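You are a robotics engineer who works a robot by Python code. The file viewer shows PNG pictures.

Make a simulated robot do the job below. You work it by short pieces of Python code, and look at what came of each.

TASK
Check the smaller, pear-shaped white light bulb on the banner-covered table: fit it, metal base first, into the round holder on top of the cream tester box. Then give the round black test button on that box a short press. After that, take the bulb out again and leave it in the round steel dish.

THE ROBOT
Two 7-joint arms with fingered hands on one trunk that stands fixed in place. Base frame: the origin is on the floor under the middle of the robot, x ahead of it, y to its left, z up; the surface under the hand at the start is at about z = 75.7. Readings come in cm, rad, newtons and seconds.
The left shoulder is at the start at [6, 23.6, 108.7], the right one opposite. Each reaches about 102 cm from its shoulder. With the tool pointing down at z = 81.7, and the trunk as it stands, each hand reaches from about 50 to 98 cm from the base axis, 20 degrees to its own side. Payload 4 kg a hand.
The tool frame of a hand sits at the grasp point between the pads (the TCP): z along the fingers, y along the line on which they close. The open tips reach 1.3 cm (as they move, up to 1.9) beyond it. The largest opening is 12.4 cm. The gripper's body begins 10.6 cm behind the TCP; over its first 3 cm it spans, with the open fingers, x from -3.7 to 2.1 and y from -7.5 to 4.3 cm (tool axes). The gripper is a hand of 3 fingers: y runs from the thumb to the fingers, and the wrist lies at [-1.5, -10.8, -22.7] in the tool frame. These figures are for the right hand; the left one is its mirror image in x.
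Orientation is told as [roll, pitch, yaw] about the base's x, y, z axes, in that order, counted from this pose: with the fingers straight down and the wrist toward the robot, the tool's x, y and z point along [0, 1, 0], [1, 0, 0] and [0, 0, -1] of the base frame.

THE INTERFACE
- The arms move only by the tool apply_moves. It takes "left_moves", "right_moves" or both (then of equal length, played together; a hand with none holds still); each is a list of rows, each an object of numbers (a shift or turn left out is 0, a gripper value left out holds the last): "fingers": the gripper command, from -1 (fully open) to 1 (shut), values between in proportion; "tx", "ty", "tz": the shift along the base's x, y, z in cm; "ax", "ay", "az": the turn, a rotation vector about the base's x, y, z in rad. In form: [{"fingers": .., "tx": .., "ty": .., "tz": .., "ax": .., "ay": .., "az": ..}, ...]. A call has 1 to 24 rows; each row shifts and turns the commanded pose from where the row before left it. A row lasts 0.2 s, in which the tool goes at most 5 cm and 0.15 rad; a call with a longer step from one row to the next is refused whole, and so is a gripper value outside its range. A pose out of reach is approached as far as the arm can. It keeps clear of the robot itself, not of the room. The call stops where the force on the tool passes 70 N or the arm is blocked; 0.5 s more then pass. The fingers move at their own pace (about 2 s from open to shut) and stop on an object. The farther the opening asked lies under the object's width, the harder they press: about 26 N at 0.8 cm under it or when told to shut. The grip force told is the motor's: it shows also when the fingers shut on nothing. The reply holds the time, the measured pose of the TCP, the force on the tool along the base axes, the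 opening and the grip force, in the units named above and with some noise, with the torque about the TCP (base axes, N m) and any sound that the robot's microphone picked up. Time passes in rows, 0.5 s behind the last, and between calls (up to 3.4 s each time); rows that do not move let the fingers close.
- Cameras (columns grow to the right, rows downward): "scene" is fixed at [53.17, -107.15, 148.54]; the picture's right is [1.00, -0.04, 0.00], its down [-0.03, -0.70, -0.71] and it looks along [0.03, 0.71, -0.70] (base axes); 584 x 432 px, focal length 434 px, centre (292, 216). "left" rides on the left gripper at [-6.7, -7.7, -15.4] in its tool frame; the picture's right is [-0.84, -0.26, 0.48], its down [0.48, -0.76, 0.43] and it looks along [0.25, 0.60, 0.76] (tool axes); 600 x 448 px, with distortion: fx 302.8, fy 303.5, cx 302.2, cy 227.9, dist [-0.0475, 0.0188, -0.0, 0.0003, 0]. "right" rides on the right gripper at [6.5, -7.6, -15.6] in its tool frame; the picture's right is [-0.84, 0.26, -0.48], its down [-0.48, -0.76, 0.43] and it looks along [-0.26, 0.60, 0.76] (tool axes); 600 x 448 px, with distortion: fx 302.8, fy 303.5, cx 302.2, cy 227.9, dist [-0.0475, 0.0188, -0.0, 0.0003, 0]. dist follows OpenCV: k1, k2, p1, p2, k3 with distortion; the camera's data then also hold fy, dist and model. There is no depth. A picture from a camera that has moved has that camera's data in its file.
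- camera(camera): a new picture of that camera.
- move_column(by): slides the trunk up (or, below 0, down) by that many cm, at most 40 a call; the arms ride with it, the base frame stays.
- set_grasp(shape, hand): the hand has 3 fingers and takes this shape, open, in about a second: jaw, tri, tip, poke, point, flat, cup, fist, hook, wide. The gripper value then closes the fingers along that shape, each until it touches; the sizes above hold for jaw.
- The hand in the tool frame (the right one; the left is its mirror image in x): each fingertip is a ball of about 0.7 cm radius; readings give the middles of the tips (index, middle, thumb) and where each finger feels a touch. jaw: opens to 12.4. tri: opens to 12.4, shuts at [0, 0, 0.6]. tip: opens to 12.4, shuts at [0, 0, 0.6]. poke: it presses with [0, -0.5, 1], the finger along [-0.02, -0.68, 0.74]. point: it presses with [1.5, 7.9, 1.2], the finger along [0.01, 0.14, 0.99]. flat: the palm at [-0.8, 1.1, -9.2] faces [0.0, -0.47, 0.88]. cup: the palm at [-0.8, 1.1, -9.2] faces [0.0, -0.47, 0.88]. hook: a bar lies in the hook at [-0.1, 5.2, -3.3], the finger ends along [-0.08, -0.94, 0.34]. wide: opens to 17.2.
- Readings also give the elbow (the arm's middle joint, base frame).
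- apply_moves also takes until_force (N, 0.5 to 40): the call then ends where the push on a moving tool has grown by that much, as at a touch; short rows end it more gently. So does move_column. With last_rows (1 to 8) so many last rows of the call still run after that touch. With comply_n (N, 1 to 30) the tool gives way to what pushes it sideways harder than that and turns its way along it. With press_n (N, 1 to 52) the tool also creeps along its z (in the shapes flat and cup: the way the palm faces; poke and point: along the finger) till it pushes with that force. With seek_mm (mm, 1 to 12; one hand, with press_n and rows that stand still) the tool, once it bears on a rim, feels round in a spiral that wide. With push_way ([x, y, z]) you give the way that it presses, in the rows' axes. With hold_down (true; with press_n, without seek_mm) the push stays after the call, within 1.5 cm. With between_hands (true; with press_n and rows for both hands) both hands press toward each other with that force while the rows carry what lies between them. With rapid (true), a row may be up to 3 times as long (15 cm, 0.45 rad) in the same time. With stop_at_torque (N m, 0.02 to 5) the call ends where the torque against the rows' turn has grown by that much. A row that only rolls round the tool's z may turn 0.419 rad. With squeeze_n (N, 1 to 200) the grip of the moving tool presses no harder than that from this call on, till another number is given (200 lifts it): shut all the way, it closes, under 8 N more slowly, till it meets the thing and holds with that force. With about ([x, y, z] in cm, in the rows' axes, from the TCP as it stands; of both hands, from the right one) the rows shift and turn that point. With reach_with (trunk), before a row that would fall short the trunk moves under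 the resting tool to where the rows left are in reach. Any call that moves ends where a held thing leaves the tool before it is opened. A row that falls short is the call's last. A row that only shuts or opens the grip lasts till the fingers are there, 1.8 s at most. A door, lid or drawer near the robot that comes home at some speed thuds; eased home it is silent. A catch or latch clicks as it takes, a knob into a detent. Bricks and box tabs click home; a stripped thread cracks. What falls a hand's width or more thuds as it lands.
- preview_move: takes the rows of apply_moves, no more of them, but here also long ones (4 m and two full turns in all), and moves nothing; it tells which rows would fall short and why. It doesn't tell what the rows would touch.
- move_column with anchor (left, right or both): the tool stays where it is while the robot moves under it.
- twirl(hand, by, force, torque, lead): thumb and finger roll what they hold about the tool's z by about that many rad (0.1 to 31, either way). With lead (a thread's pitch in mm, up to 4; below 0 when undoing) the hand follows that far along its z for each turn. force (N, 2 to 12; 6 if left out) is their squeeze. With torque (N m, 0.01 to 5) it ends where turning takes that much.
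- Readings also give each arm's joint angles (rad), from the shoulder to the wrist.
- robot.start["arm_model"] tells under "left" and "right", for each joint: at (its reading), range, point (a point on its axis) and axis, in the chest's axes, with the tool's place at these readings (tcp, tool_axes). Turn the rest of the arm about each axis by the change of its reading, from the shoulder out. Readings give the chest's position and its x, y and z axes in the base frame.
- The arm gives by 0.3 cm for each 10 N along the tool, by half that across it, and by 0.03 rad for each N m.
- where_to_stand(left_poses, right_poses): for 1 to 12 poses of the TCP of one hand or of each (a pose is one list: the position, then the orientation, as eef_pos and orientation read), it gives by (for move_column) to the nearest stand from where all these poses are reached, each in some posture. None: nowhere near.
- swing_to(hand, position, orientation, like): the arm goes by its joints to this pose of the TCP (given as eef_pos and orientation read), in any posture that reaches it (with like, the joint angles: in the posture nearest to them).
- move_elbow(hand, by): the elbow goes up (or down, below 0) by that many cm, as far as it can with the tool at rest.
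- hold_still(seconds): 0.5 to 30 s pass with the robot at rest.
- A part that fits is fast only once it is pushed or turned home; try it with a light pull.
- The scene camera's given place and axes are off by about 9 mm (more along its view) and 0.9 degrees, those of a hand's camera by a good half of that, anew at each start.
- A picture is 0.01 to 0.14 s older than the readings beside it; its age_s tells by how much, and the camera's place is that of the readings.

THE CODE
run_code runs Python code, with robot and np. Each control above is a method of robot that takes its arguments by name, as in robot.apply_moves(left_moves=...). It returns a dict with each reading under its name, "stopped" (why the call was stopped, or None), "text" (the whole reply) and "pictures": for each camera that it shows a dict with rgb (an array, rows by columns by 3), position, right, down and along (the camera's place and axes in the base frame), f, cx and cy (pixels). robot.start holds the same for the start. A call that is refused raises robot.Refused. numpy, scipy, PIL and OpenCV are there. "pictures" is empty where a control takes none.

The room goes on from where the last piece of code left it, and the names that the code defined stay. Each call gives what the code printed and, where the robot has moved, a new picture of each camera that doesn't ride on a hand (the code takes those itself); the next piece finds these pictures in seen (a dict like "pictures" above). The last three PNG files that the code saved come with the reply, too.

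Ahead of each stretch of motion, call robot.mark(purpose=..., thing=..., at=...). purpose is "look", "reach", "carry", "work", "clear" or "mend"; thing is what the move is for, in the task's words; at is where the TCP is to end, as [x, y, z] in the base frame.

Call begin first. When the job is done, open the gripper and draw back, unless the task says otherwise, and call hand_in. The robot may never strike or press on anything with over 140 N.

Request:
begin()

```text
The code runs in /workdir/runs/start0.
t: 0.0
left_eef_pos: [74.11, -3.5, 101.71]
left_orientation: [0.001, 0.0, 0.0]
left_contact_force: [0.2, 0.3, -0.1]
left_wrist_torque: [-0.04, 0.02, -0.01]
left_grip_width: 12.37
left_grip_force: 0.0
left_shape: jaw
left_fingertips: [[-0.81, 6.92, 0.53], [0.88, 6.87, 0.53], [0.03, -6.93, 0.21]]
left_joint angles: [-0.723, 0.855, -0.414, 1.372, -0.503, 0.559, 0.773]
left_elbow: [31.21, 12.64, 137.62]
right_eef_pos: [43.05, -58.31, 110.48]
right_orientation: [0.002, 0.003, 0.0]
right_contact_force: [-0.6, 0.0, -0.5]
right_wrist_torque: [0.04, 0.02, -0.04]
right_grip_width: 12.38
right_grip_force: 0.1
right_shape: jaw
right_fingertips: [[0.76, 6.86, 0.51], [-0.96, 6.9, 0.48], [0.01, -6.91, 0.17]]
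right_joint angles: [0.737, -0.112, -0.033, 1.908, 0.354, 0.684, -1.087]
right_elbow: [5.4, -37.07, 146.29]
trunk travel left (down, up): [-45.0, 14.0]
chest position: [0.21, -0.03, 108.64]
chest axes: [[1.0, 0.0002, -0.0017], [-0.0002, 1.0, 0.0013], [0.0017, -0.0013, 1.0]]
at 0 s; pictures: scene
```

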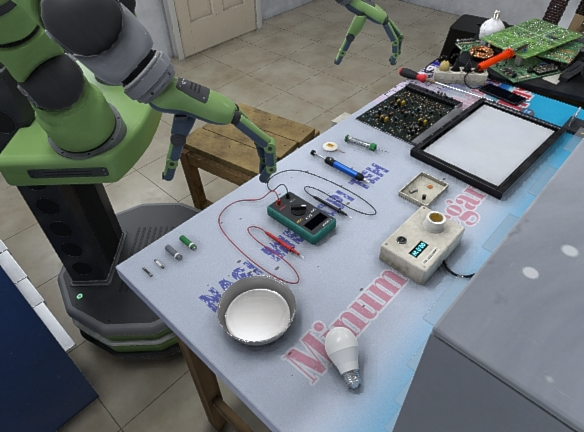

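```python
from PIL import Image
import cv2
print(robot.start.keys())
print(robot.start['arm_model'])
P={}
for c in ['scene','left','right']:
    r=robot.camera(camera=c)
    p=r['pictures'][c]; P[c]=p
    print(c,{k:v for k,v in p.items() if k!='rgb'})
    Image.fromarray(p['rgb']).resize((p['rgb'].shape[1]*2,p['rgb'].shape[0]*2),Image.LANCZOS).save(c+'.png')
```

```text
dict_keys(['stopped', 'text', 't', 'left_eef_pos', 'left_orientation', 'left_contact_force', 'left_wrist_torque', 'left_grip_width', 'left_grip_force', 'left_shape', 'left_fingertips', 'left_joint angles', 'left_elbow', 'right_eef_pos', 'right_orientation', 'right_contact_force', 'right_wrist_torque', 'right_grip_width', 'right_grip_force', 'right_shape', 'right_fingertips', 'right_joint angles', 'right_elbow', 'trunk travel left (down, up)', 'chest position', 'chest axes', 'pictures', 'arm_model'])
{'left': {'at': [-0.72309, 0.85504, -0.41277, 1.37235, -0.50213, 0.55781, 0.77318], 'range': [[-2.25147, 2.25147], [-1.46608, 2.05949], [-2.56563, 2.56563], [0.03491, 2.56563], [-2.86234, 2.86234], [-2.00713, 2.00713], [-3.00197, 3.00197]], 'point': [[5.85, 17.78, -16.15], [5.82, 23.7, 0.01], [12.55, 20.8, 9.42], [31.08, 12.75, 28.96], [42.38, 7.66, 27.16], [62.94, -1.69, 15.87], [67.17, -1.7, 10.29]], 'axis': [[-0.0016, 0.3441, 0.9389], [0.6621, 0.704, -0.2569], [-0.5645, 0.2431, -0.7889], [0.4088, 0.9126, -0.0113], [-0.8143, 0.3703, 0.4469], [0.5566, 0.7165, 0.4206], [-0.6038, 0.0012, 0.7971]], 'slides': [False, False, False, False, False, False, False], 'tcp': [73.76, -3.23, -6.77], 'tool_axes': [[-0.0001, 1.0, -0.0016], [1.0, 0.0001, 0.0025], [0.0025, -0.0017, -1.0]]}, 'right': {'at': [0.73635, -0.1124, -0.03281, 1.90747, 0.35413, 0.68452, -1.08769], 'range': [[-2.25147, 2.25147], [-1.46608, 2.05949], [-2.56563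, 2.56563], [0.03491, 2.56563], [-2.86234, 2.86234], [-2.00713, 2.00713], [-3.00197, 3.00197]], 'point': [[5.85, -17.54, -16.1], [5.82, -23.42, 0.07], [4.81, -26.62, 11.51], [5.26, -36.8, 37.71], [14.21, -45.35, 35.87], [31.94, -59.51, 24.78], [36.17, -59.52, 19.2]], 'axis': [[0.0016, 0.3417, -0.9398], [0.6712, 0.6963, 0.2543], [-0.0847, -0.2688, 0.9595], [0.695, 0.6741, 0.2502], [0.702, -0.5606, -0.4394], [0.7059, 0.4655, 0.5339], [0.6037, -0.0012, -0.7972]], 'slides': [False, False, False, False, False, False, False], 'tcp': [42.76, -58.04, 2.13], 'tool_axes': [[-0.0001, 1.0, -0.0016], [1.0, 0.0001, 0.0024], [0.0024, -0.0016, -1.0]]}}
scene {'position': array([  53.17, -107.15,  148.54]), 'right': array([ 0.9991, -0.043 ,  0.    ]), 'down': array([-0.0302, -0.7013, -0.7122]), 'along': array([ 0.0307,  0.7116, -0.702 ]), 'f': 434.4, 'cx': 292.0, 'cy': 216.0, 'age_s': 0.025}
left {'position': array([ 66.38, -10.19, 117.08]), 'right': array([-0.2563, -0.8368, -0.4838]), 'down': array([-0.7605,  0.4835, -0.4335]), 'along': array([ 0.5967,  0.2568, -0.7603]), 'f': 302.8, 'cx': 302.2, 'cy': 227.9, 'fy': 303.5, 'dist': array([-0.0475,  0.0188, -0.    ,  0.0003,  0.    ]), 'model': 'radial', 'age_s': 0.026}
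right {'position': array([ 35.42, -51.71, 126.15]), 'right': array([ 0.2583, -0.8383,  0.4802]), 'down': array([-0.7603, -0.4831, -0.4342]), 'along': array([ 0.5959, -0.2529, -0.7622]), 'f': 302.8, 'cx': 302.2, 'cy': 227.9, 'fy': 303.5, 'dist': array([-0.0475,  0.0188, -0.    ,  0.0003,  0.    ]), 'model': 'radial', 'age_s': 0.043}
at 0 s; pictures: scene.png, left.png, right.png
```

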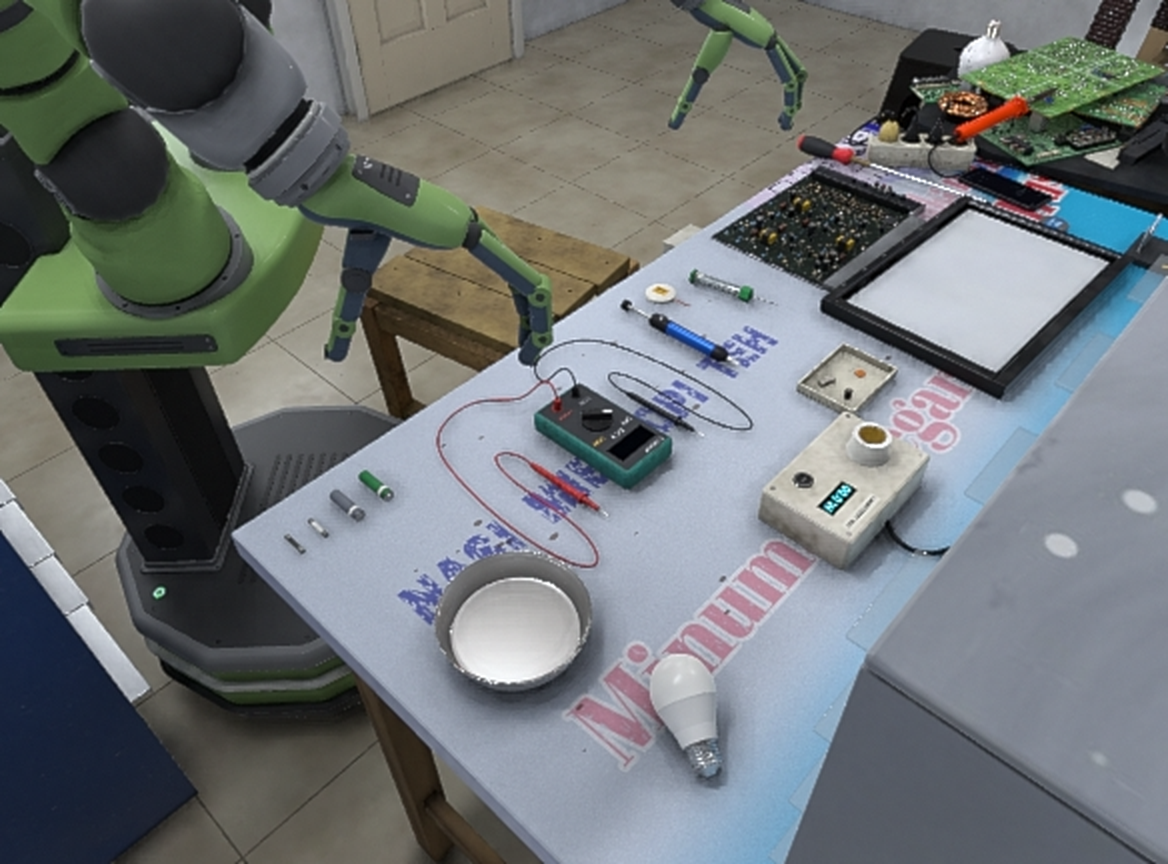

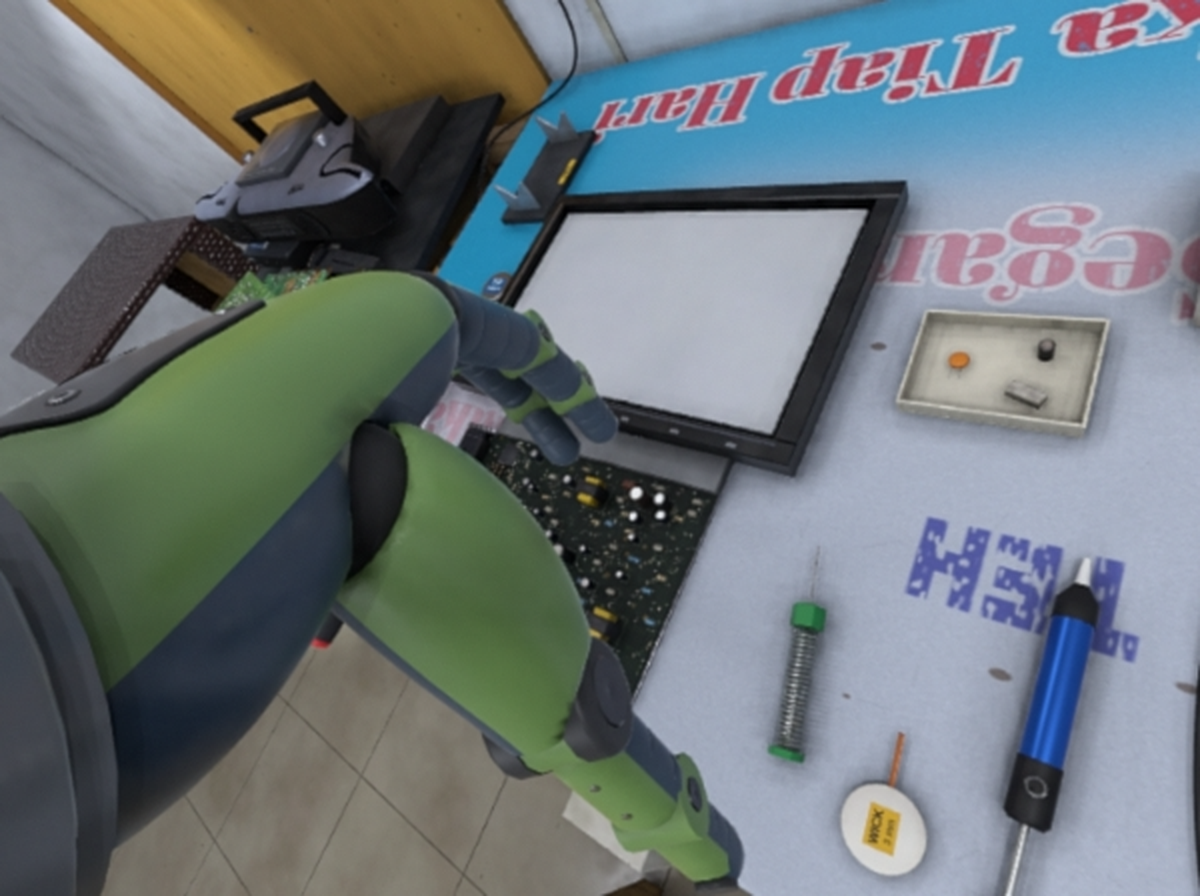

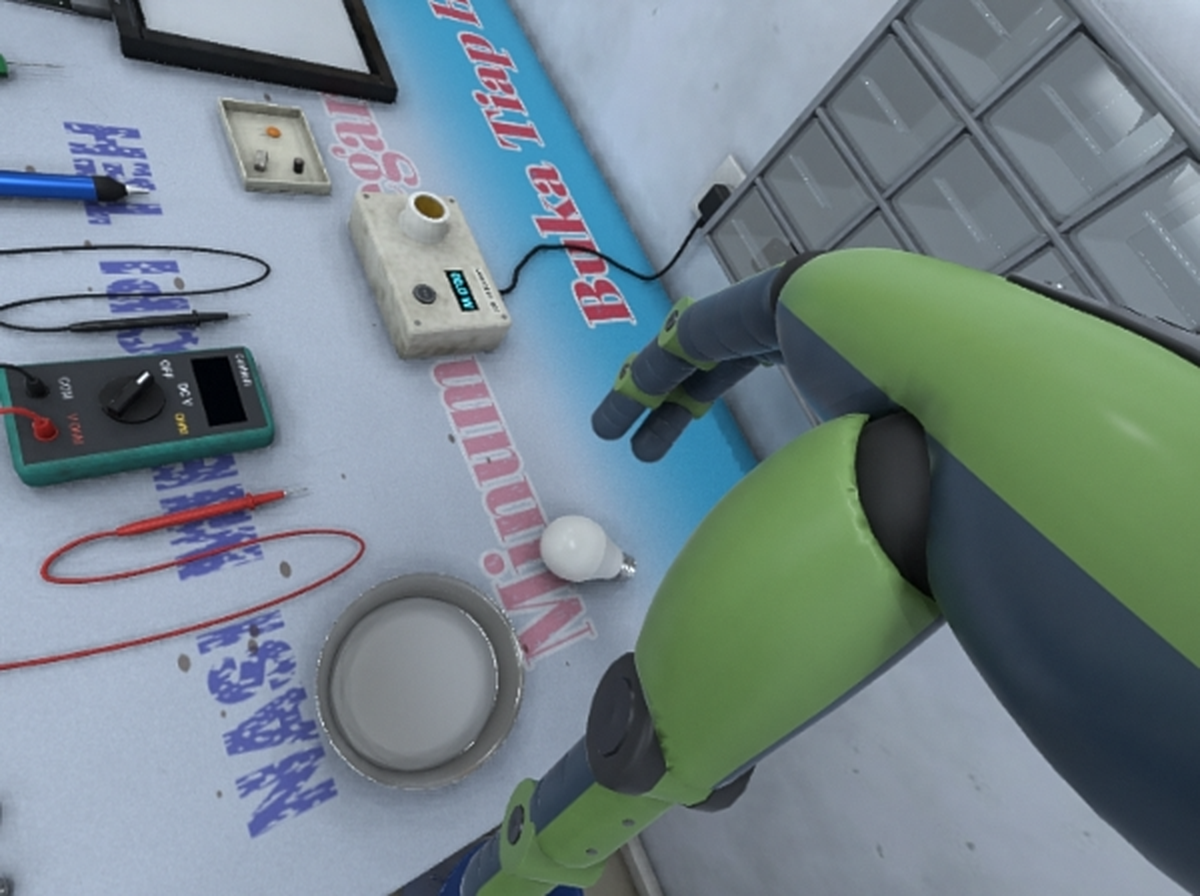

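```python
from scipy.spatial.transform import Rotation as Rot
np.set_printoptions(precision=3,suppress=True)
def ray(p,u,v):
    fx=p['f']; fy=p.get('fy',fx)
    if 'dist' in p:
        K=np.array([[fx,0,p['cx']],[0,fy,p['cy']],[0,0,1]])
        x,y=cv2.undistortPoints(np.array([[[u,v]]],float),K,np.array(p['dist'],float))[0,0]
    else: x,y=(u-p['cx'])/fx,(v-p['cy'])/fy
    d=np.array(p['right'])*x+np.array(p['down'])*y+np.array(p['along'])
    return np.array(p['position'],float),d/np.linalg.norm(d)
def proj(p,X):
    X=np.atleast_2d(X)-p['position']
    c=np.stack([X@p['right'],X@p['down'],X@p['along']],1)
    x=c[:,0]/c[:,2]; y=c[:,1]/c[:,2]
    if 'dist' in p:
        k1,k2,p1,p2,k3=p['dist']; r2=x*x+y*y; s=1+k1*r2+k2*r2*r2+k3*r2**3
        x,y=x*s+2*p1*x*y+p2*(r2+2*x*x), y*s+p1*(r2+2*y*y)+2*p2*x*y
    return np.stack([x*p['f']+p['cx'],y*p.get('fy',p['f'])+p['cy']],1)
def onz(p,u,v,z):
    o,d=ray(p,u,v); return o+d*(z-o[2])/d[2]
def tri(*obs):
    A=np.zeros((3,3));b=np.zeros(3);rs=[]
    for p,u,v in obs:
        o,d=ray(p,u,v);M=np.eye(3)-np.outer(d,d);A+=M;b+=M@o;rs.append((o,M))
    X=np.linalg.solve(A,b)
    return X,[round(float(np.linalg.norm(M@(X-o))),2) for o,M in rs]
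def crop(p,x0,y0,x1,y1,name,s=8,grid=10,pts=None):
    im=p['rgb'][y0:y1,x0:x1]
    im=cv2.resize(im,None,fx=s,fy=s,interpolation=cv2.INTER_CUBIC).copy()
    for x in range((x0//grid+1)*grid,x1,grid):
        X=int((x-x0+.5)*s); cv2.line(im,(X,0),(X,8),(255,255,0),1); cv2.putText(im,str(x),(X-12,20),0,.38,(255,0,0),1)
    for y in range((y0//grid+1)*grid,y1,grid):
        Y=int((y-y0+.5)*s); cv2.line(im,(0,Y),(8,Y),(255,255,0),1); cv2.putText(im,str(y),(10,Y+4),0,.38,(255,0,0),1)
    if pts is not None:
        for u,v in pts: cv2.circle(im,(int((u-x0+.5)*s),int((v-y0+.5)*s)),1,(255,0,255),-1)
    Image.fromarray(im).save(name)
crop(P['scene'],370,190,480,300,'a.png',8)
crop(P['scene'],205,265,385,405,'b.png',6)
crop(P['right'],160,80,340,310,'c.png',5)
```

```text
at 0 s; pictures: a.png, b.png, c.png
```

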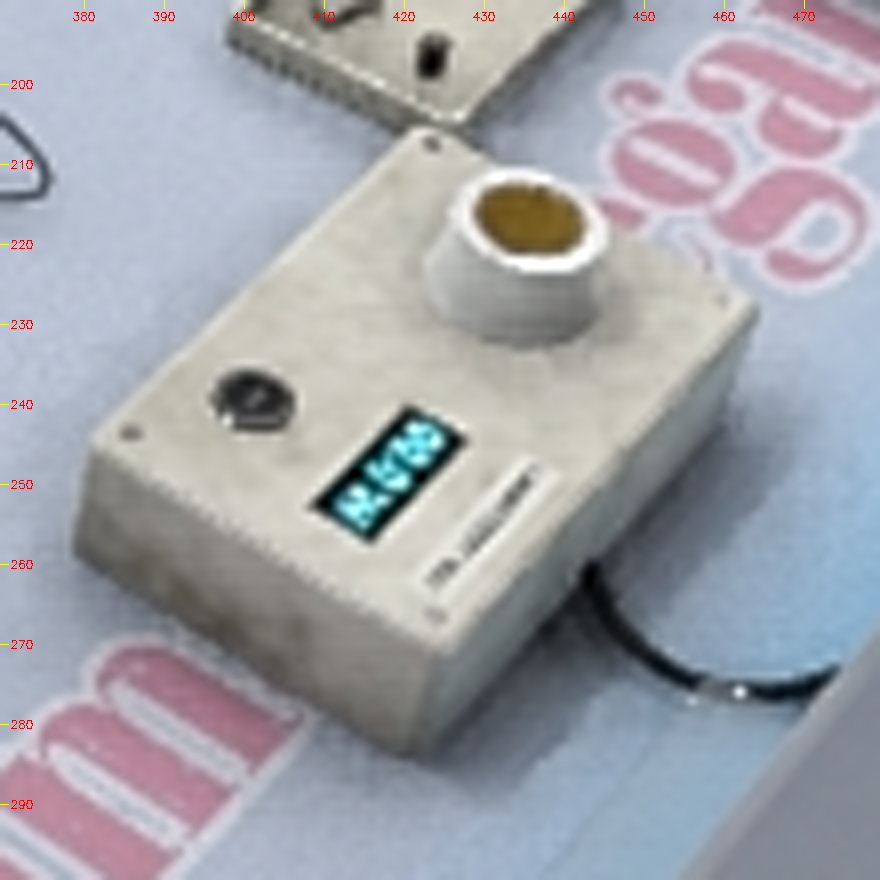

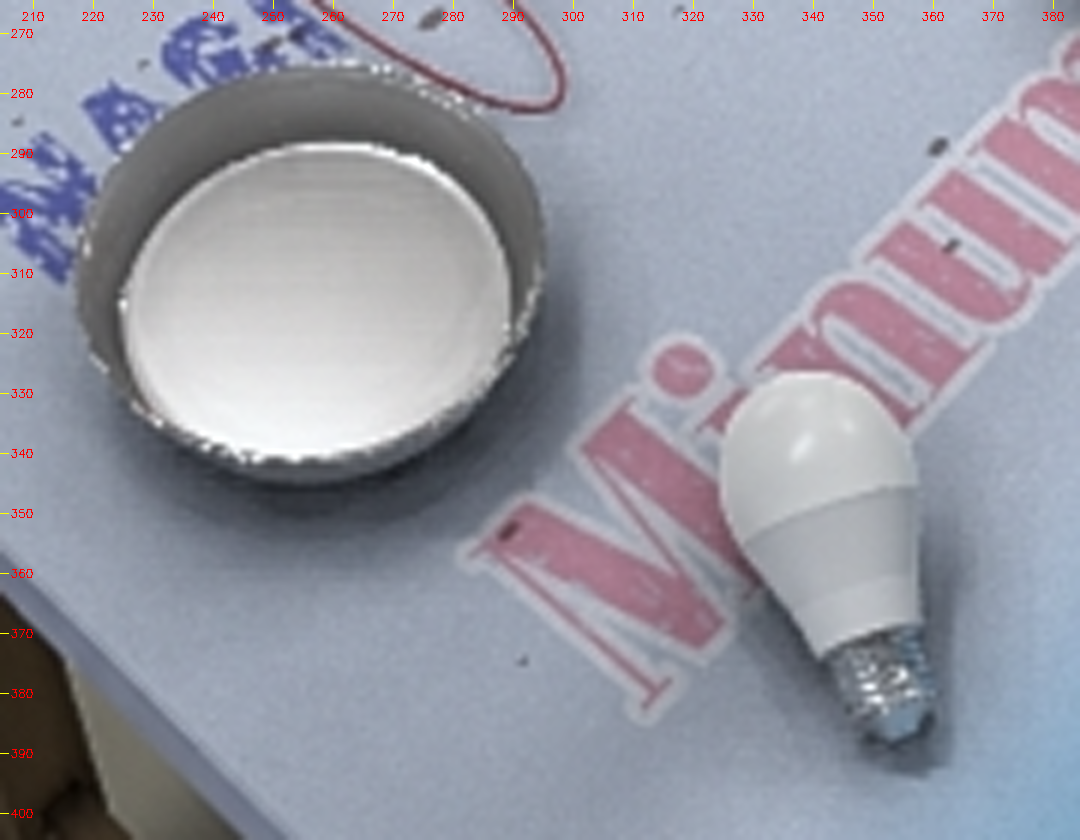

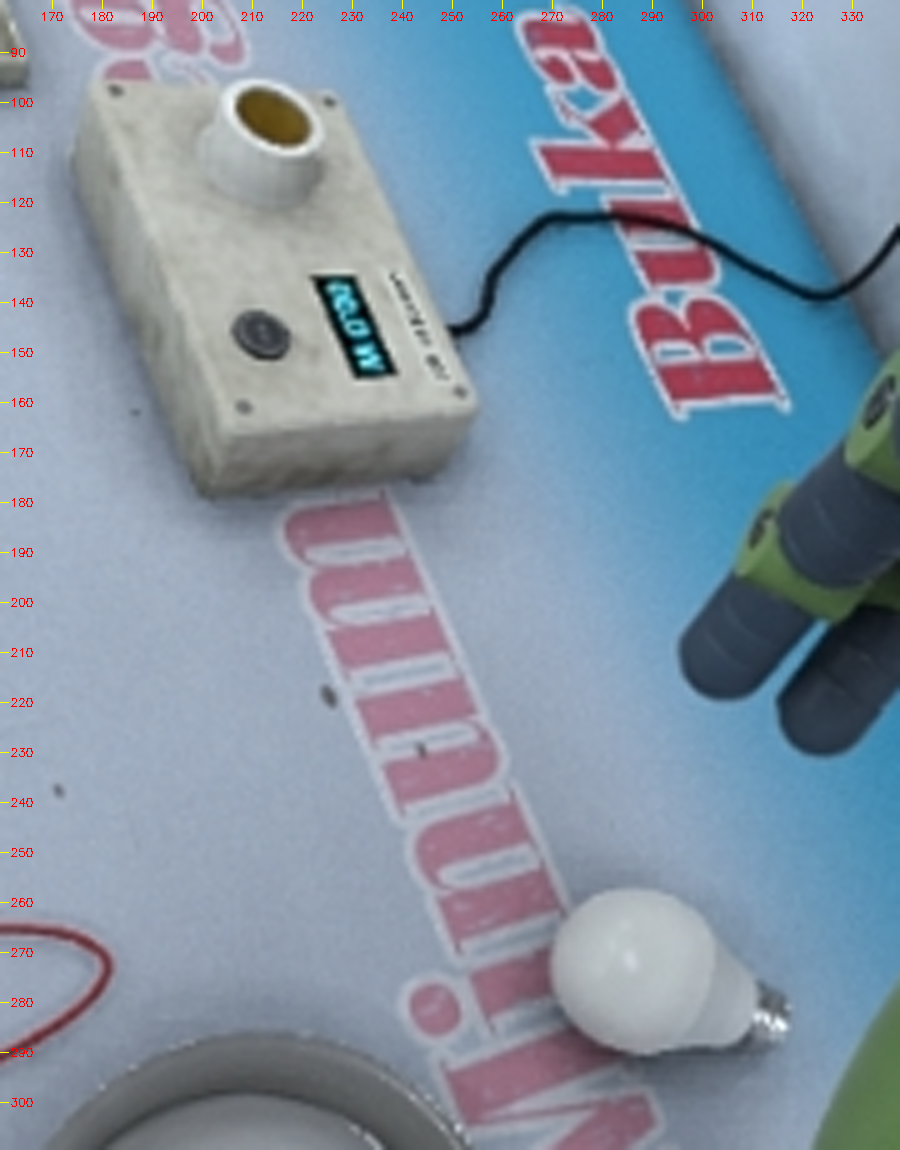

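```python
S,R_,L_=P['scene'],P['right'],P['left']
m={'holder':((435.6,216.8),(214.2,102.8)),'button':((401.4,239.2),(212,145.9)),
'screwA':((423.4,207.4),(182.8,97.6)),'screwB':((385.8,243.4),(208.4,161)),'screwC':((423.8,266.4),(251.8,157.6)),'screwD':((459.7,226.8),(225.6,100)),
'spot1':((360.8,289),(225.4,218.8)),'spot2':((363,305.5),(243.8,229.4)),'idot':((318.2,325.8),(245.8,281.4)),
'globe':((341,342.5),(286.2,273.8)),'dish':((256.2,308.3),(209.5,339)),'spot3':((317.8,266.3),(171.2,237.6)),'spot4':((276.5,267.5),(142.6,284.4))}
for k,(a,b) in m.items():
    print(k,*tri((S,*a),(R_,*b)), onz(S,*a,75.7),onz(R_,*b,75.7))
print('tray parts', tri((S,429.5,186.5),(R_,136.3,66),(L_,479,179.5)))
for nm,uv in {'cab top corner':(432,331),'cab top edge':(583,128),'cab top edge2':(583,432),'cab low':(394,432),'tablecorner':(118,268),'t2':(270,432),'t3':(400,82)}.items():
    print(nm,[onz(S,*uv,z).round(1) for z in (75.7,100,110,120)])
crop(P['right'],330,0,600,250,'a.png',4,20)
crop(P['right'],255,245,335,305,'b.png',12)
crop(P['scene'],315,315,375,400,'c.png',12)
```

```text
holder [ 88.32  -39.439  80.31 ] [0.15, 0.15] [ 90.549 -35.058  75.7  ] [ 93.87  -38.094  75.7  ]
button [ 80.014 -43.695  77.721] [0.02, 0.02] [ 80.799 -41.861  75.7  ] [ 81.849 -43.373  75.7  ]
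screwA [ 87.886 -33.087  77.219] [0.16, 0.16] [ 88.485 -31.708  75.7  ] [ 89.728 -32.386  75.7  ]
screwB [ 76.298 -44.749  77.578] [0.12, 0.12] [ 77.017 -42.974  75.7  ] [ 77.732 -44.547  75.7  ]
screwC [ 82.82  -51.722  78.025] [0.04, 0.04] [ 83.836 -49.854  75.7  ] [ 85.056 -51.742  75.7  ]
screwD [ 94.253 -40.245  77.696] [0.18, 0.18] [ 95.237 -38.575  75.7  ] [ 96.942 -39.652  75.7  ]
spot1 [ 69.869 -53.103  72.488] [0.36, 0.36] [ 69.469 -55.12   75.7  ] [ 67.441 -53.16   75.7  ]
spot2 [ 69.614 -57.387  72.726] [0.37, 0.37] [ 69.285 -59.083  75.7  ] [ 67.334 -57.202  75.7  ]
idot [ 59.744 -61.92   72.916] [0.63, 0.63] [ 60.051 -63.237  75.7  ] [ 57.865 -61.579  75.7  ]
globe [ 63.189 -67.845  76.707] [0.68, 0.68] [ 63.951 -66.899  75.7  ] [ 63.035 -68.364  75.7  ]
dish [ 47.34  -59.471  76.05 ] [0.97, 0.97] [ 48.214 -58.825  75.7  ] [ 46.477 -59.82   75.7  ]
spot3 [ 61.205 -46.114  71.811] [0.5, 0.5] [ 61.206 -48.853  75.7  ] [ 58.892 -46.724  75.7  ]
spot4 [ 51.649 -46.281  71.968] [0.78, 0.78] [ 52.38 -48.8   75.7 ] [ 49.827 -46.945  75.7  ]
tray parts (array([ 91.078, -22.83 ,  75.495]), [1.44, 1.78, 1.01])
cab top corner [array([ 81.4, -65.3,  75.7]), array([ 72. , -79.2, 100. ]), array([ 68.1, -85. , 110. ]), array([ 64.2, -90.7, 120. ])]
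cab top edge [array([145.4,   0.6,  75.7]), array([114.6, -35.4, 100. ]), array([102. , -50.2, 110. ]), array([ 89.3, -64.9, 120. ])]
cab top edge2 [array([100.4, -84.1,  75.7]), array([ 84.7, -91.8, 100. ]), array([ 78.2, -95. , 110. ]), array([ 71.7, -98.1, 120. ])]
cab low [array([ 70.4, -82.8,  75.7]), array([ 64.7, -90.9, 100. ]), array([ 62.3, -94.3, 110. ]), array([ 59.9, -97.6, 120. ])]
tablecorner [array([ 18.6, -47.5,  75.7]), array([ 30.2, -67.4, 100. ]), array([ 34.9, -75.6, 110. ]), array([ 39.6, -83.8, 120. ])]
t2 [array([ 50.8, -82. ,  75.7]), array([ 51.6, -90.4, 100. ]), array([ 51.9, -93.8, 110. ]), array([ 52.2, -97.3, 120. ])]
t3 [array([96.7, 31.4, 75.7]), array([ 82.2, -14.8, 100. ]), array([ 76.2, -33.9, 110. ]), array([ 70.2, -52.9, 120. ])]
at 0 s; pictures: a.png, b.png, c.png
```

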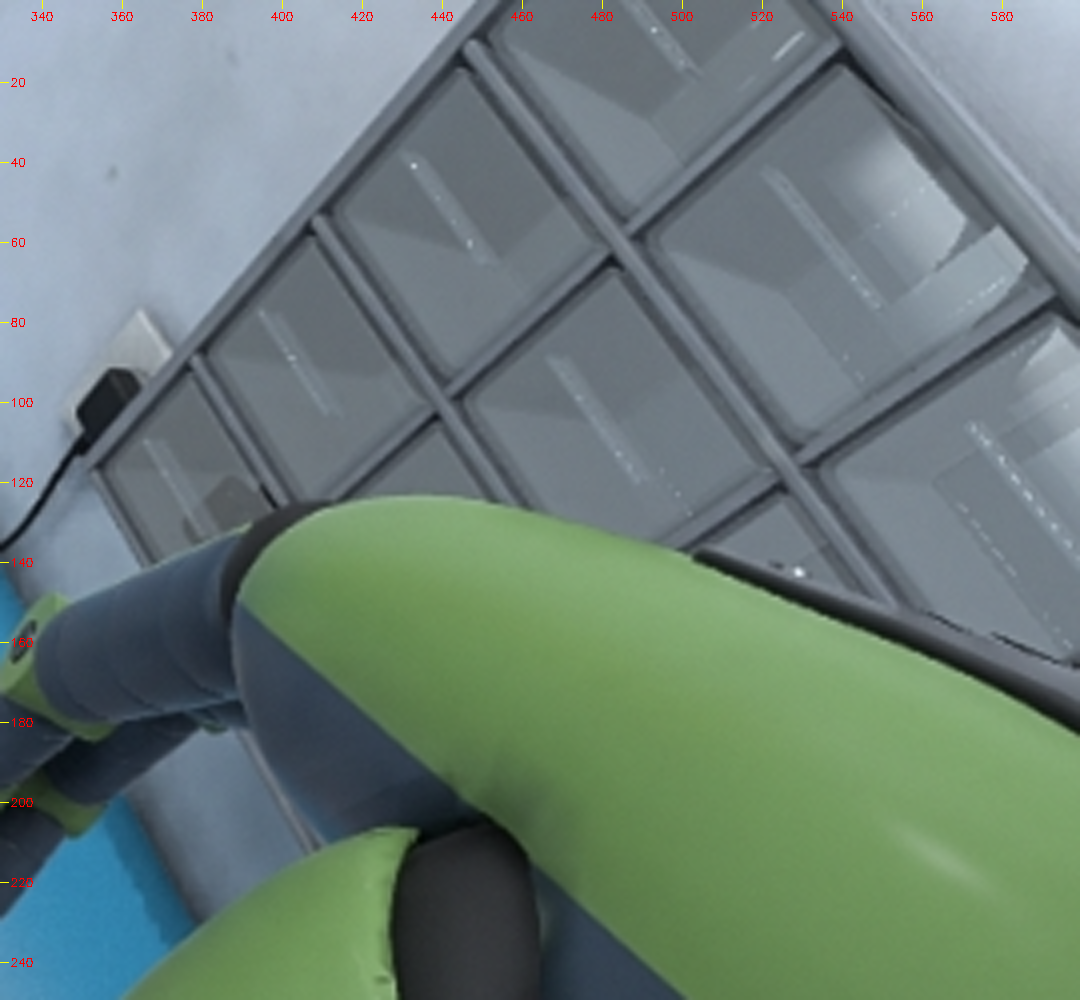

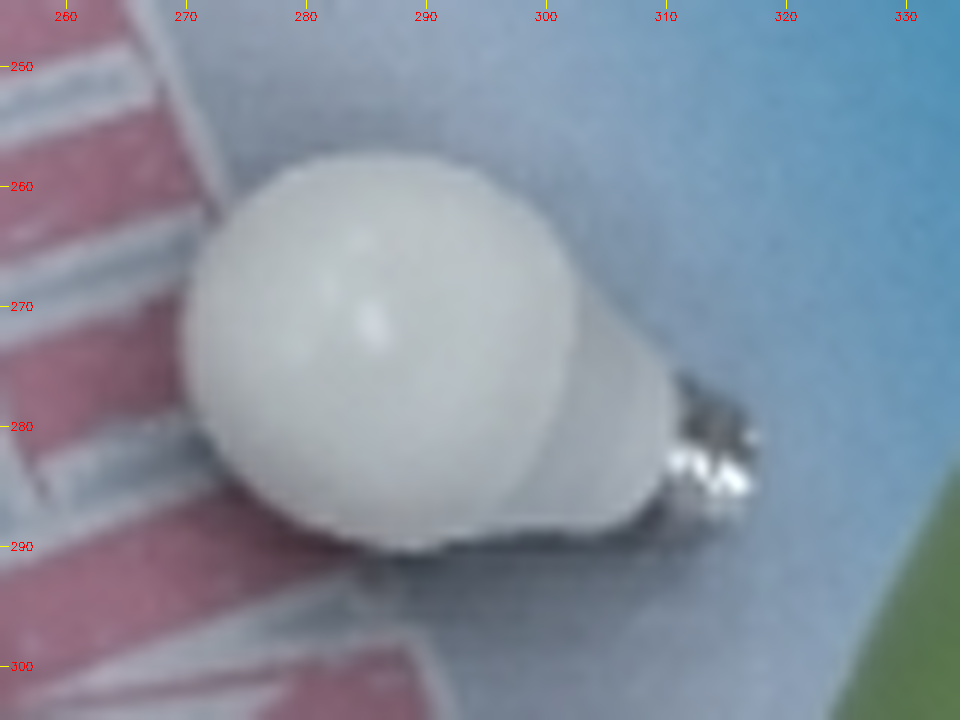

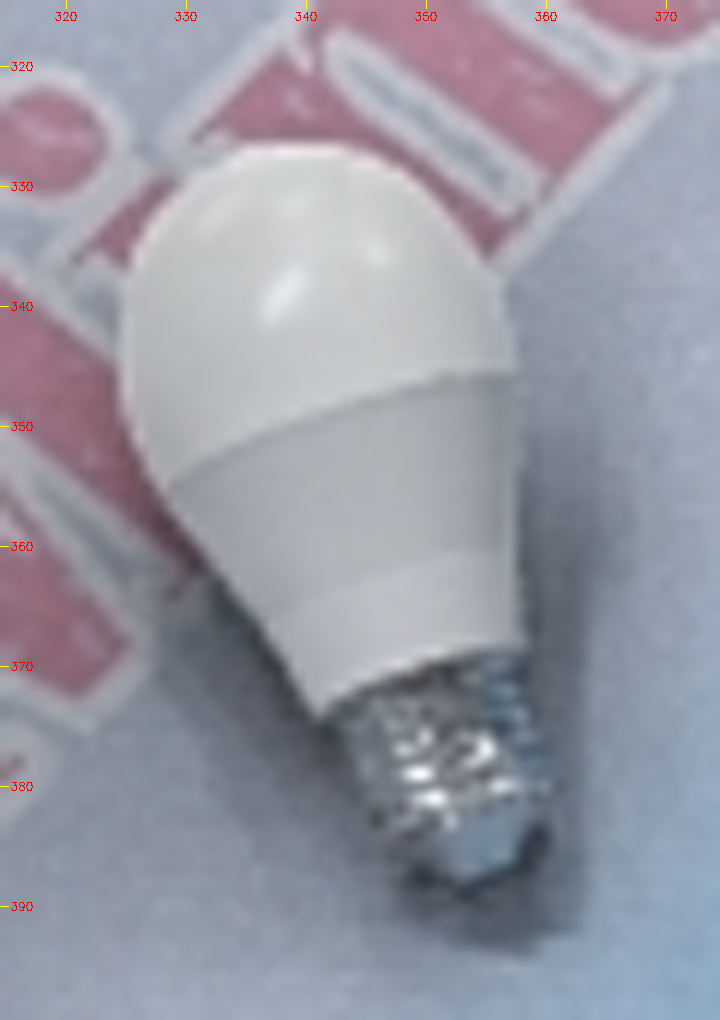

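```python
def ortho(p,z,x0=10,x1=130,y0=-95,y1=25,res=0.125):
    # image up = +x, right = -y
    xs=np.arange(x1,x0,-res); ys=np.arange(y1,y0,-res)
    X,Y=np.meshgrid(xs,ys,indexing='ij')
    W=np.stack([X.ravel(),Y.ravel(),np.full(X.size,z)],1)
    uv=proj(p,W); c=(W-p['position'])@p['along']
    cc=np.stack([(W-p['position'])@p['right']/c,(W-p['position'])@p['down']/c],1)
    uv[(c<1)|(np.linalg.norm(cc,axis=1)>1.4)]=-10
    uv=uv.reshape(X.shape+(2,)).astype(np.float32)
    return cv2.remap(p['rgb'],uv[...,0],uv[...,1],cv2.INTER_CUBIC),xs,ys
for n,p in (('a',S),('b',R_),('c',L_)):
    Image.fromarray(ortho(p,74)[0]).save(n+'.png')
```

```text
at 0 s; pictures: a.png, b.png, c.png
```

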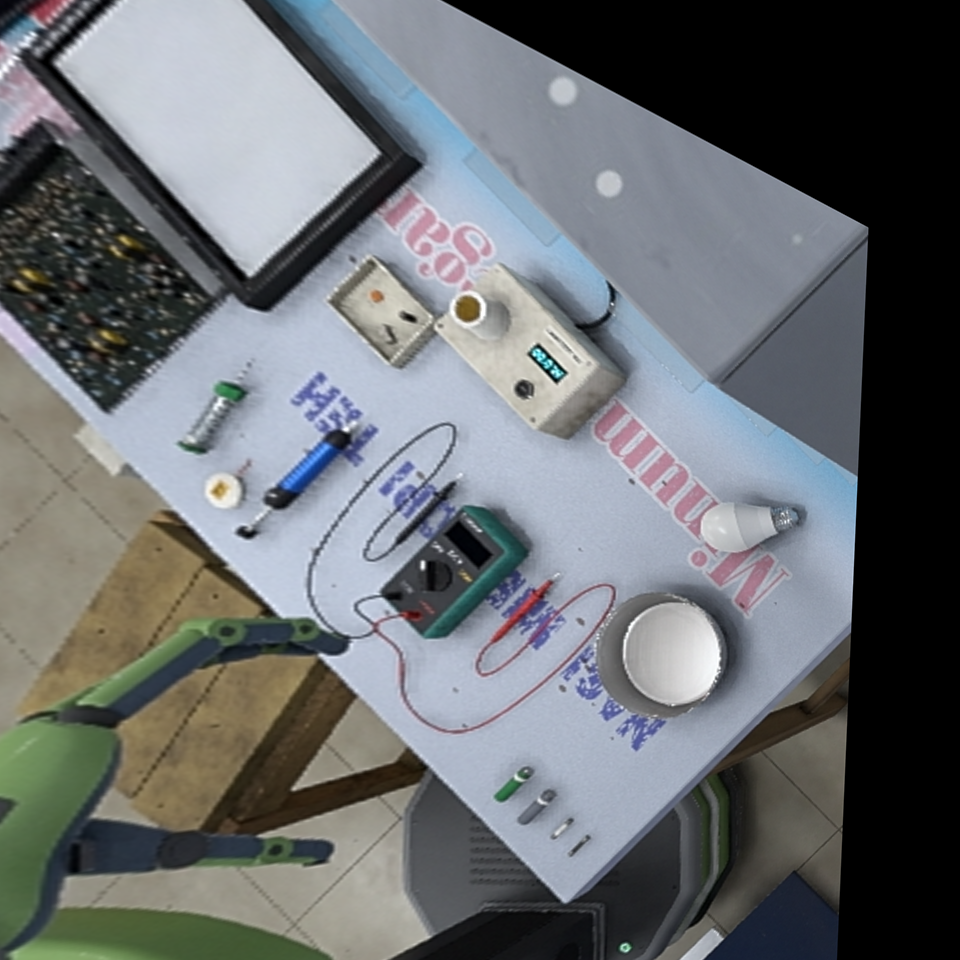

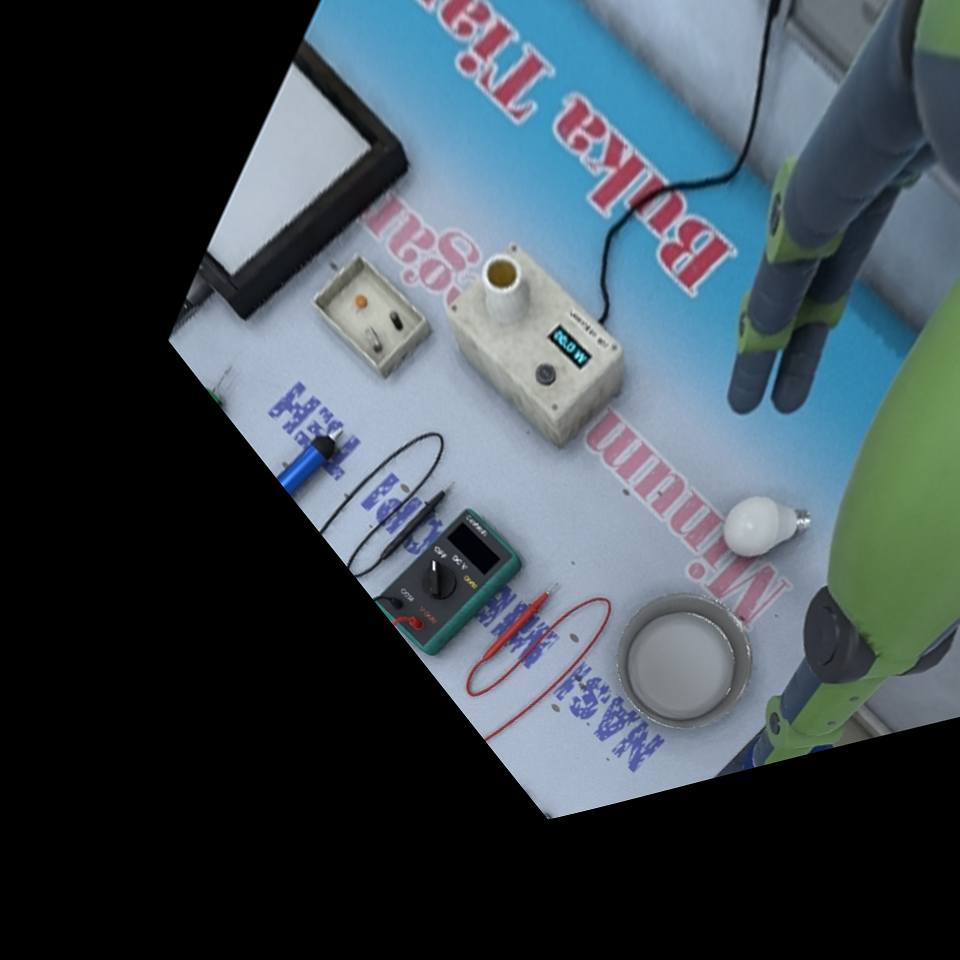

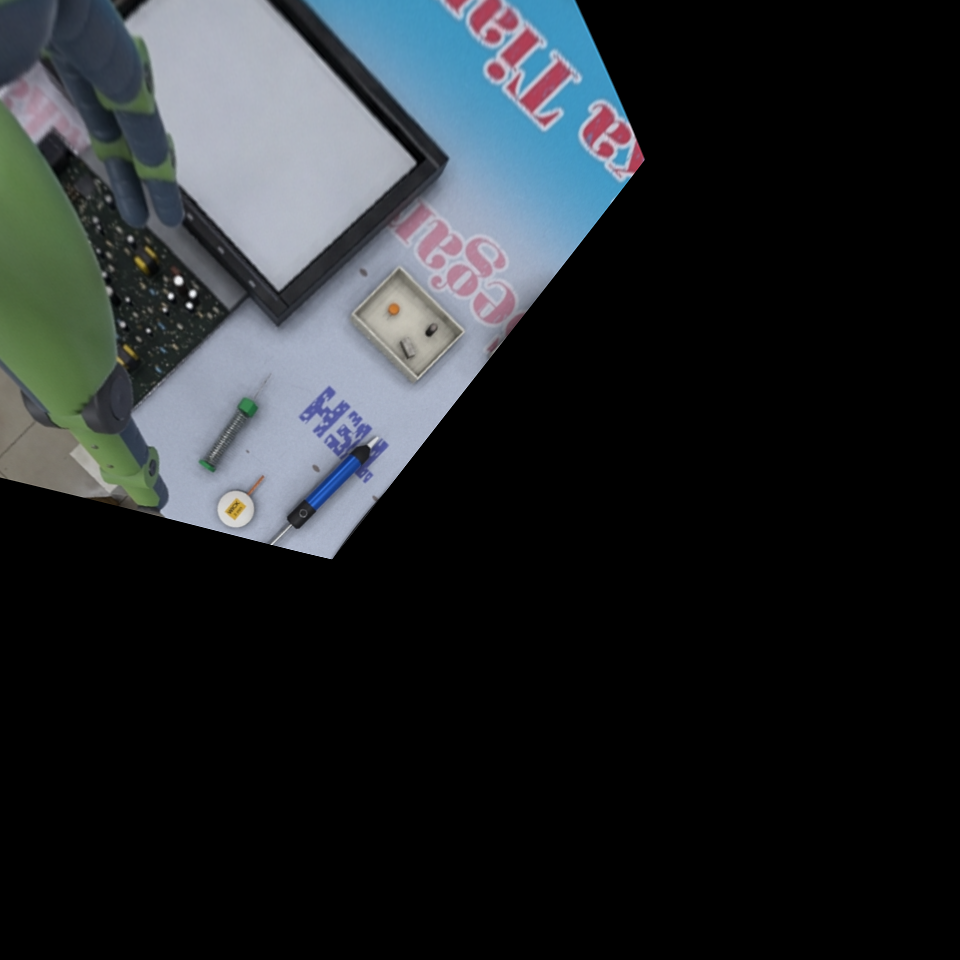

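```python
Z0=75.7
O={k:ortho(p,Z0) for k,p in P.items()}
def feat(im):
    im=im.astype(np.float32); g=im[...,1]
    g=cv2.GaussianBlur(g,(0,0),1.2); return g/(cv2.GaussianBlur(g,(0,0),15)+1)
def match(A,B,x,y,h=18,sr=45):
    ia,xs,ys=A; ib=B[0]
    r=int(round((xs[0]-x)/(xs[0]-xs[1]))); c=int(round((ys[0]-y)/(ys[0]-ys[1])))
    fa,fb=feat(ia),feat(ib)
    t=fa[r-h:r+h+1,c-h:c+h+1]; r0=max(0,r-h-sr);c0=max(0,c-h-sr)
    w=fb[r0:r+h+sr+1,c0:c+h+sr+1]
    s=cv2.matchTemplate(w,t,cv2.TM_CCOEFF_NORMED); _,mx,_,(j,i)=cv2.minMaxLoc(s)
    def sub(a,b,c_): return 0.5*(a-c_)/(a-2*b+c_)
    if 0<i<s.shape[0]-1 and 0<j<s.shape[1]-1: di,dj=sub(s[i-1,j],s[i,j],s[i+1,j]),sub(s[i,j-1],s[i,j],s[i,j+1])
    else: di=dj=0;mx=0
    res=xs[0]-xs[1]
    return np.array([xs[r],ys[c],Z0]),np.array([xs[0]-(r0+i+di+h)*res,ys[0]-(c0+j+dj+h)*res,Z0]),mx
# patch centres taken in the right view's ortho at z=74
def o74(p,c,r):
    X=np.array([130-r*.125,25-c*.125,74]); u,v=proj(p,X)[0]; return onz(p,u,v,Z0)
pts=[(770,595),(740,590),(700,572),(675,500),(645,470),(615,435),(645,750),(615,720),(590,695),(530,650),(385,495),(295,405),(450,240),(425,265),(400,235),(570,630),(560,700)]
M=[]
for c,r in pts:
    X=o74(R_,c,r)
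    for k in ('scene','left'):
        if k=='left' and not(c<460 and r<450): continue
        a,b,s=match(O['right'],O[k],X[0],X[1]); print((c,r),k,a[:2],(b-a)[:2],round(s,2))
        M.append((k,a,b,s,(c,r)))
for c,r in [(490,60),(520,100),(480,20),(580,125),(450,15)]:
    X=o74(R_,c,r)
    try:
        a,b,s=match(O['right'],O['left'],X[0],X[1]); print((c,r),'left',a[:2],(b-a)[:2],round(s,2)); M.append(('left',a,b,s,(c,r)))
    except Exception as e: print(e)
def Rtool(o): return Rot.from_euler('xyz',o).as_matrix()@np.array([[0,1,0],[1,0,0],[0,0,-1.]]).T
st=robot.start
tips={h:np.array(st[h+'_eef_pos'])+np.array(st[h+'_fingertips'])@Rtool(st[h+'_orientation']).T for h in('left','right')}
crop(S,150,130,300,195,'a.png',7,pts=proj(S,tips['right']))
crop(S,320,20,420,80,'b.png',10,pts=proj(S,tips['left']))
crop(R_,280,170,360,245,'c.png',10,pts=proj(R_,tips['right']))
print(proj(S,tips['right']),proj(S,tips['left']),proj(R_,tips['right']),proj(L_,tips['left']))
```

```text
(770, 595) scene [ 55.    -70.625] [ 2.021 -1.371] 0.98
(740, 590) scene [ 55.625 -67.   ] [ 1.952 -1.422] 0.96
(700, 572) scene [ 57.75  -62.125] [ 2.037 -1.583] 0.71
(675, 500) scene [ 66.5   -59.125] [ 2.031 -1.826] 0.99
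(645, 470) scene [ 70.125 -55.5  ] [ 2.008 -1.963] 0.99
(615, 435) scene [ 74.25  -51.875] [ 1.891 -2.014] 0.98
(645, 750) scene [ 36.25 -55.5 ] [ 2.778 -1.582] 0.88
(615, 720) scene [ 39.875 -51.875] [ 2.774 -1.753] 0.6
(590, 695) scene [ 42.875 -48.875] [ 2.721 -1.906] 0.65
(530, 650) scene [ 48.375 -41.625] [ 2.613 -2.173] 0.96
(385, 495) scene [ 67. -24.] [ 2.374 -2.983] 0.95
(295, 405) scene [ 77.875 -13.125] [ 2.22  -3.487] 0.97
(295, 405) left [ 77.875 -13.125] [ 0.472 -2.252] 0.99
(450, 240) scene [ 97.875 -31.875] [ 1.804 -2.799] 0.98
(450, 240) left [ 97.875 -31.875] [ 0.056 -1.774] 0.98
(425, 265) scene [ 94.875 -28.875] [ 1.843 -2.852] 0.98
(425, 265) left [ 94.875 -28.875] [ 0.093 -1.81 ] 0.97
(400, 235) scene [ 98.5   -25.875] [ 1.83  -2.968] 0.98
(400, 235) left [ 98.5   -25.875] [ 0.008 -1.92 ] 0.98
(570, 630) scene [ 50.75  -46.375] [ 2.514 -2.017] 0.95
(560, 700) scene [ 42.25 -45.25] [ 2.784 -2.001] 0.96
(490, 60) left [119.625 -36.75 ] [-0.217 -1.772] 0.98
(520, 100) left [114.75  -40.375] [-0.152 -1.677] 0.98
(480, 20) left [124.5 -35.5] [-0.251 -1.842] 0.98
(580, 125) left [111.75  -47.625] [-0.128 -1.409] 0.91
(450, 15) left [125.125 -31.875] [-0.312 -1.927] 0.98
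[[254.398 165.76 ]
 [254.445 173.18 ]
 [156.009 169.532]] [[386.8    57.143]
 [385.26   54.155]
 [330.644  55.447]] [[313.772 212.211]
 [332.914 222.97 ]
 [262.617 428.021]] [[288.884 208.818]
 [270.468 220.556]
 [338.421 427.236]]
at 0 s; pictures: a.png, b.png, c.png
```

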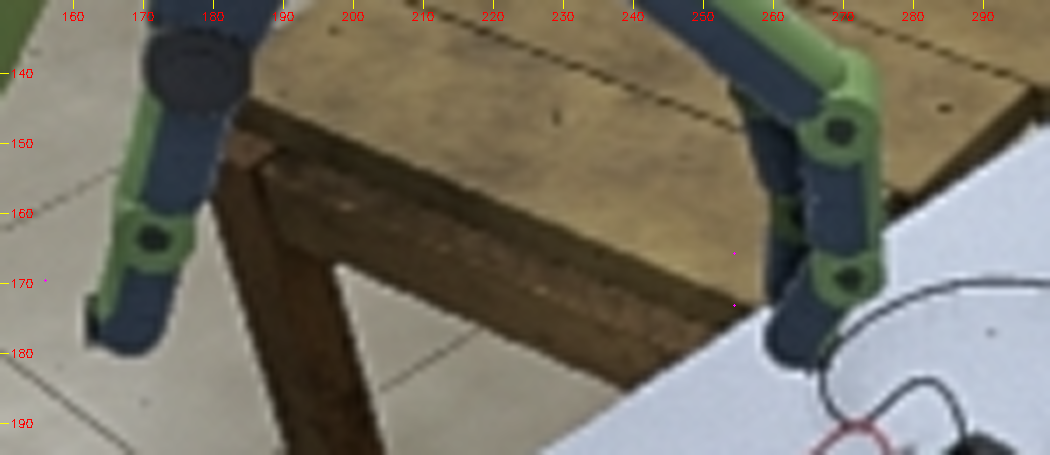

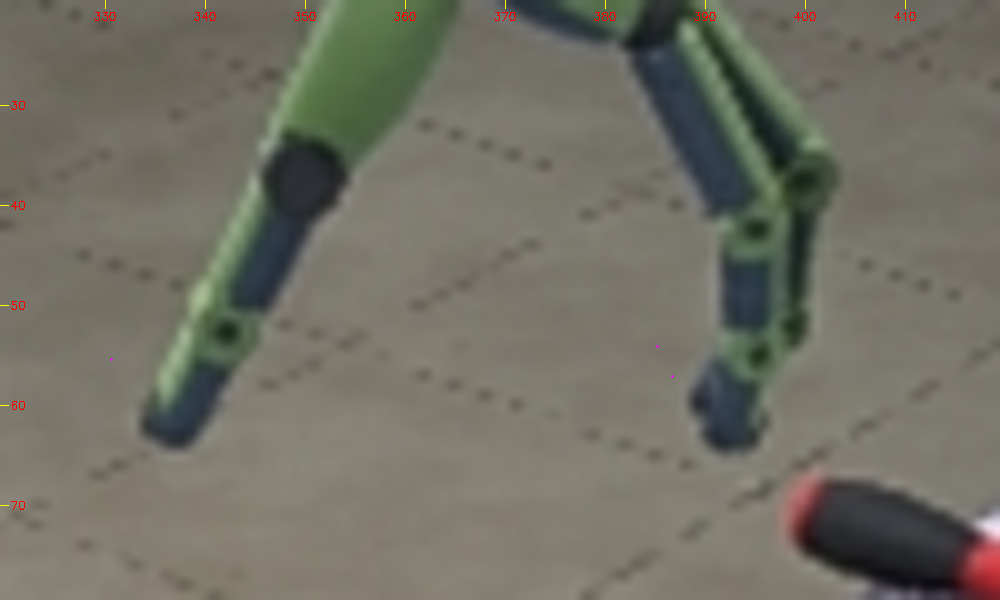

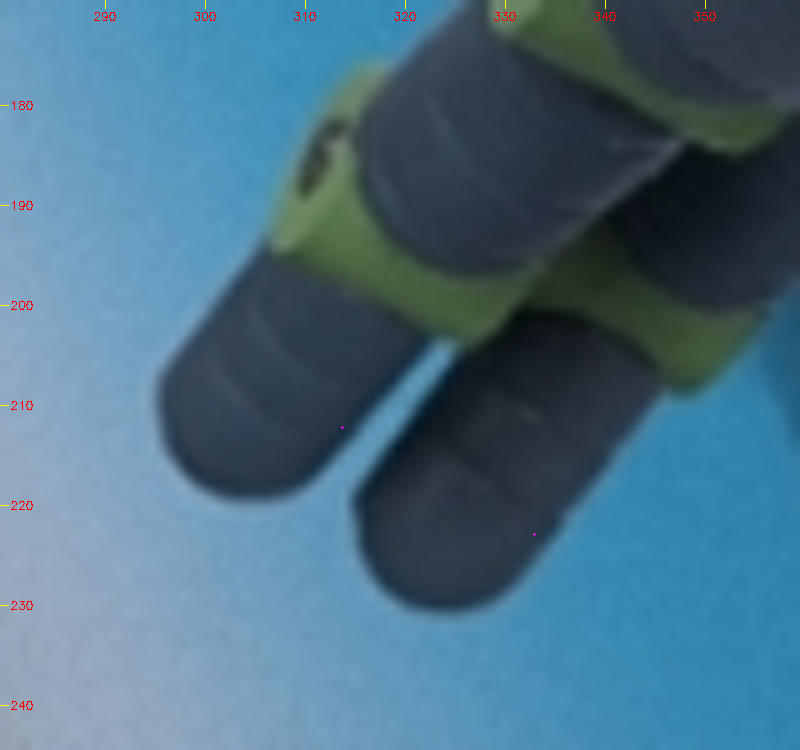

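```python
crop(R_,210,380,300,448,'a.png',10,pts=proj(R_,tips['right']))
crop(L_,250,170,330,245,'b.png',10,pts=proj(L_,tips['left']))
crop(L_,300,380,390,448,'c.png',10,pts=proj(L_,tips['left']))
```

```text
at 0 s; pictures: a.png, b.png, c.png
```

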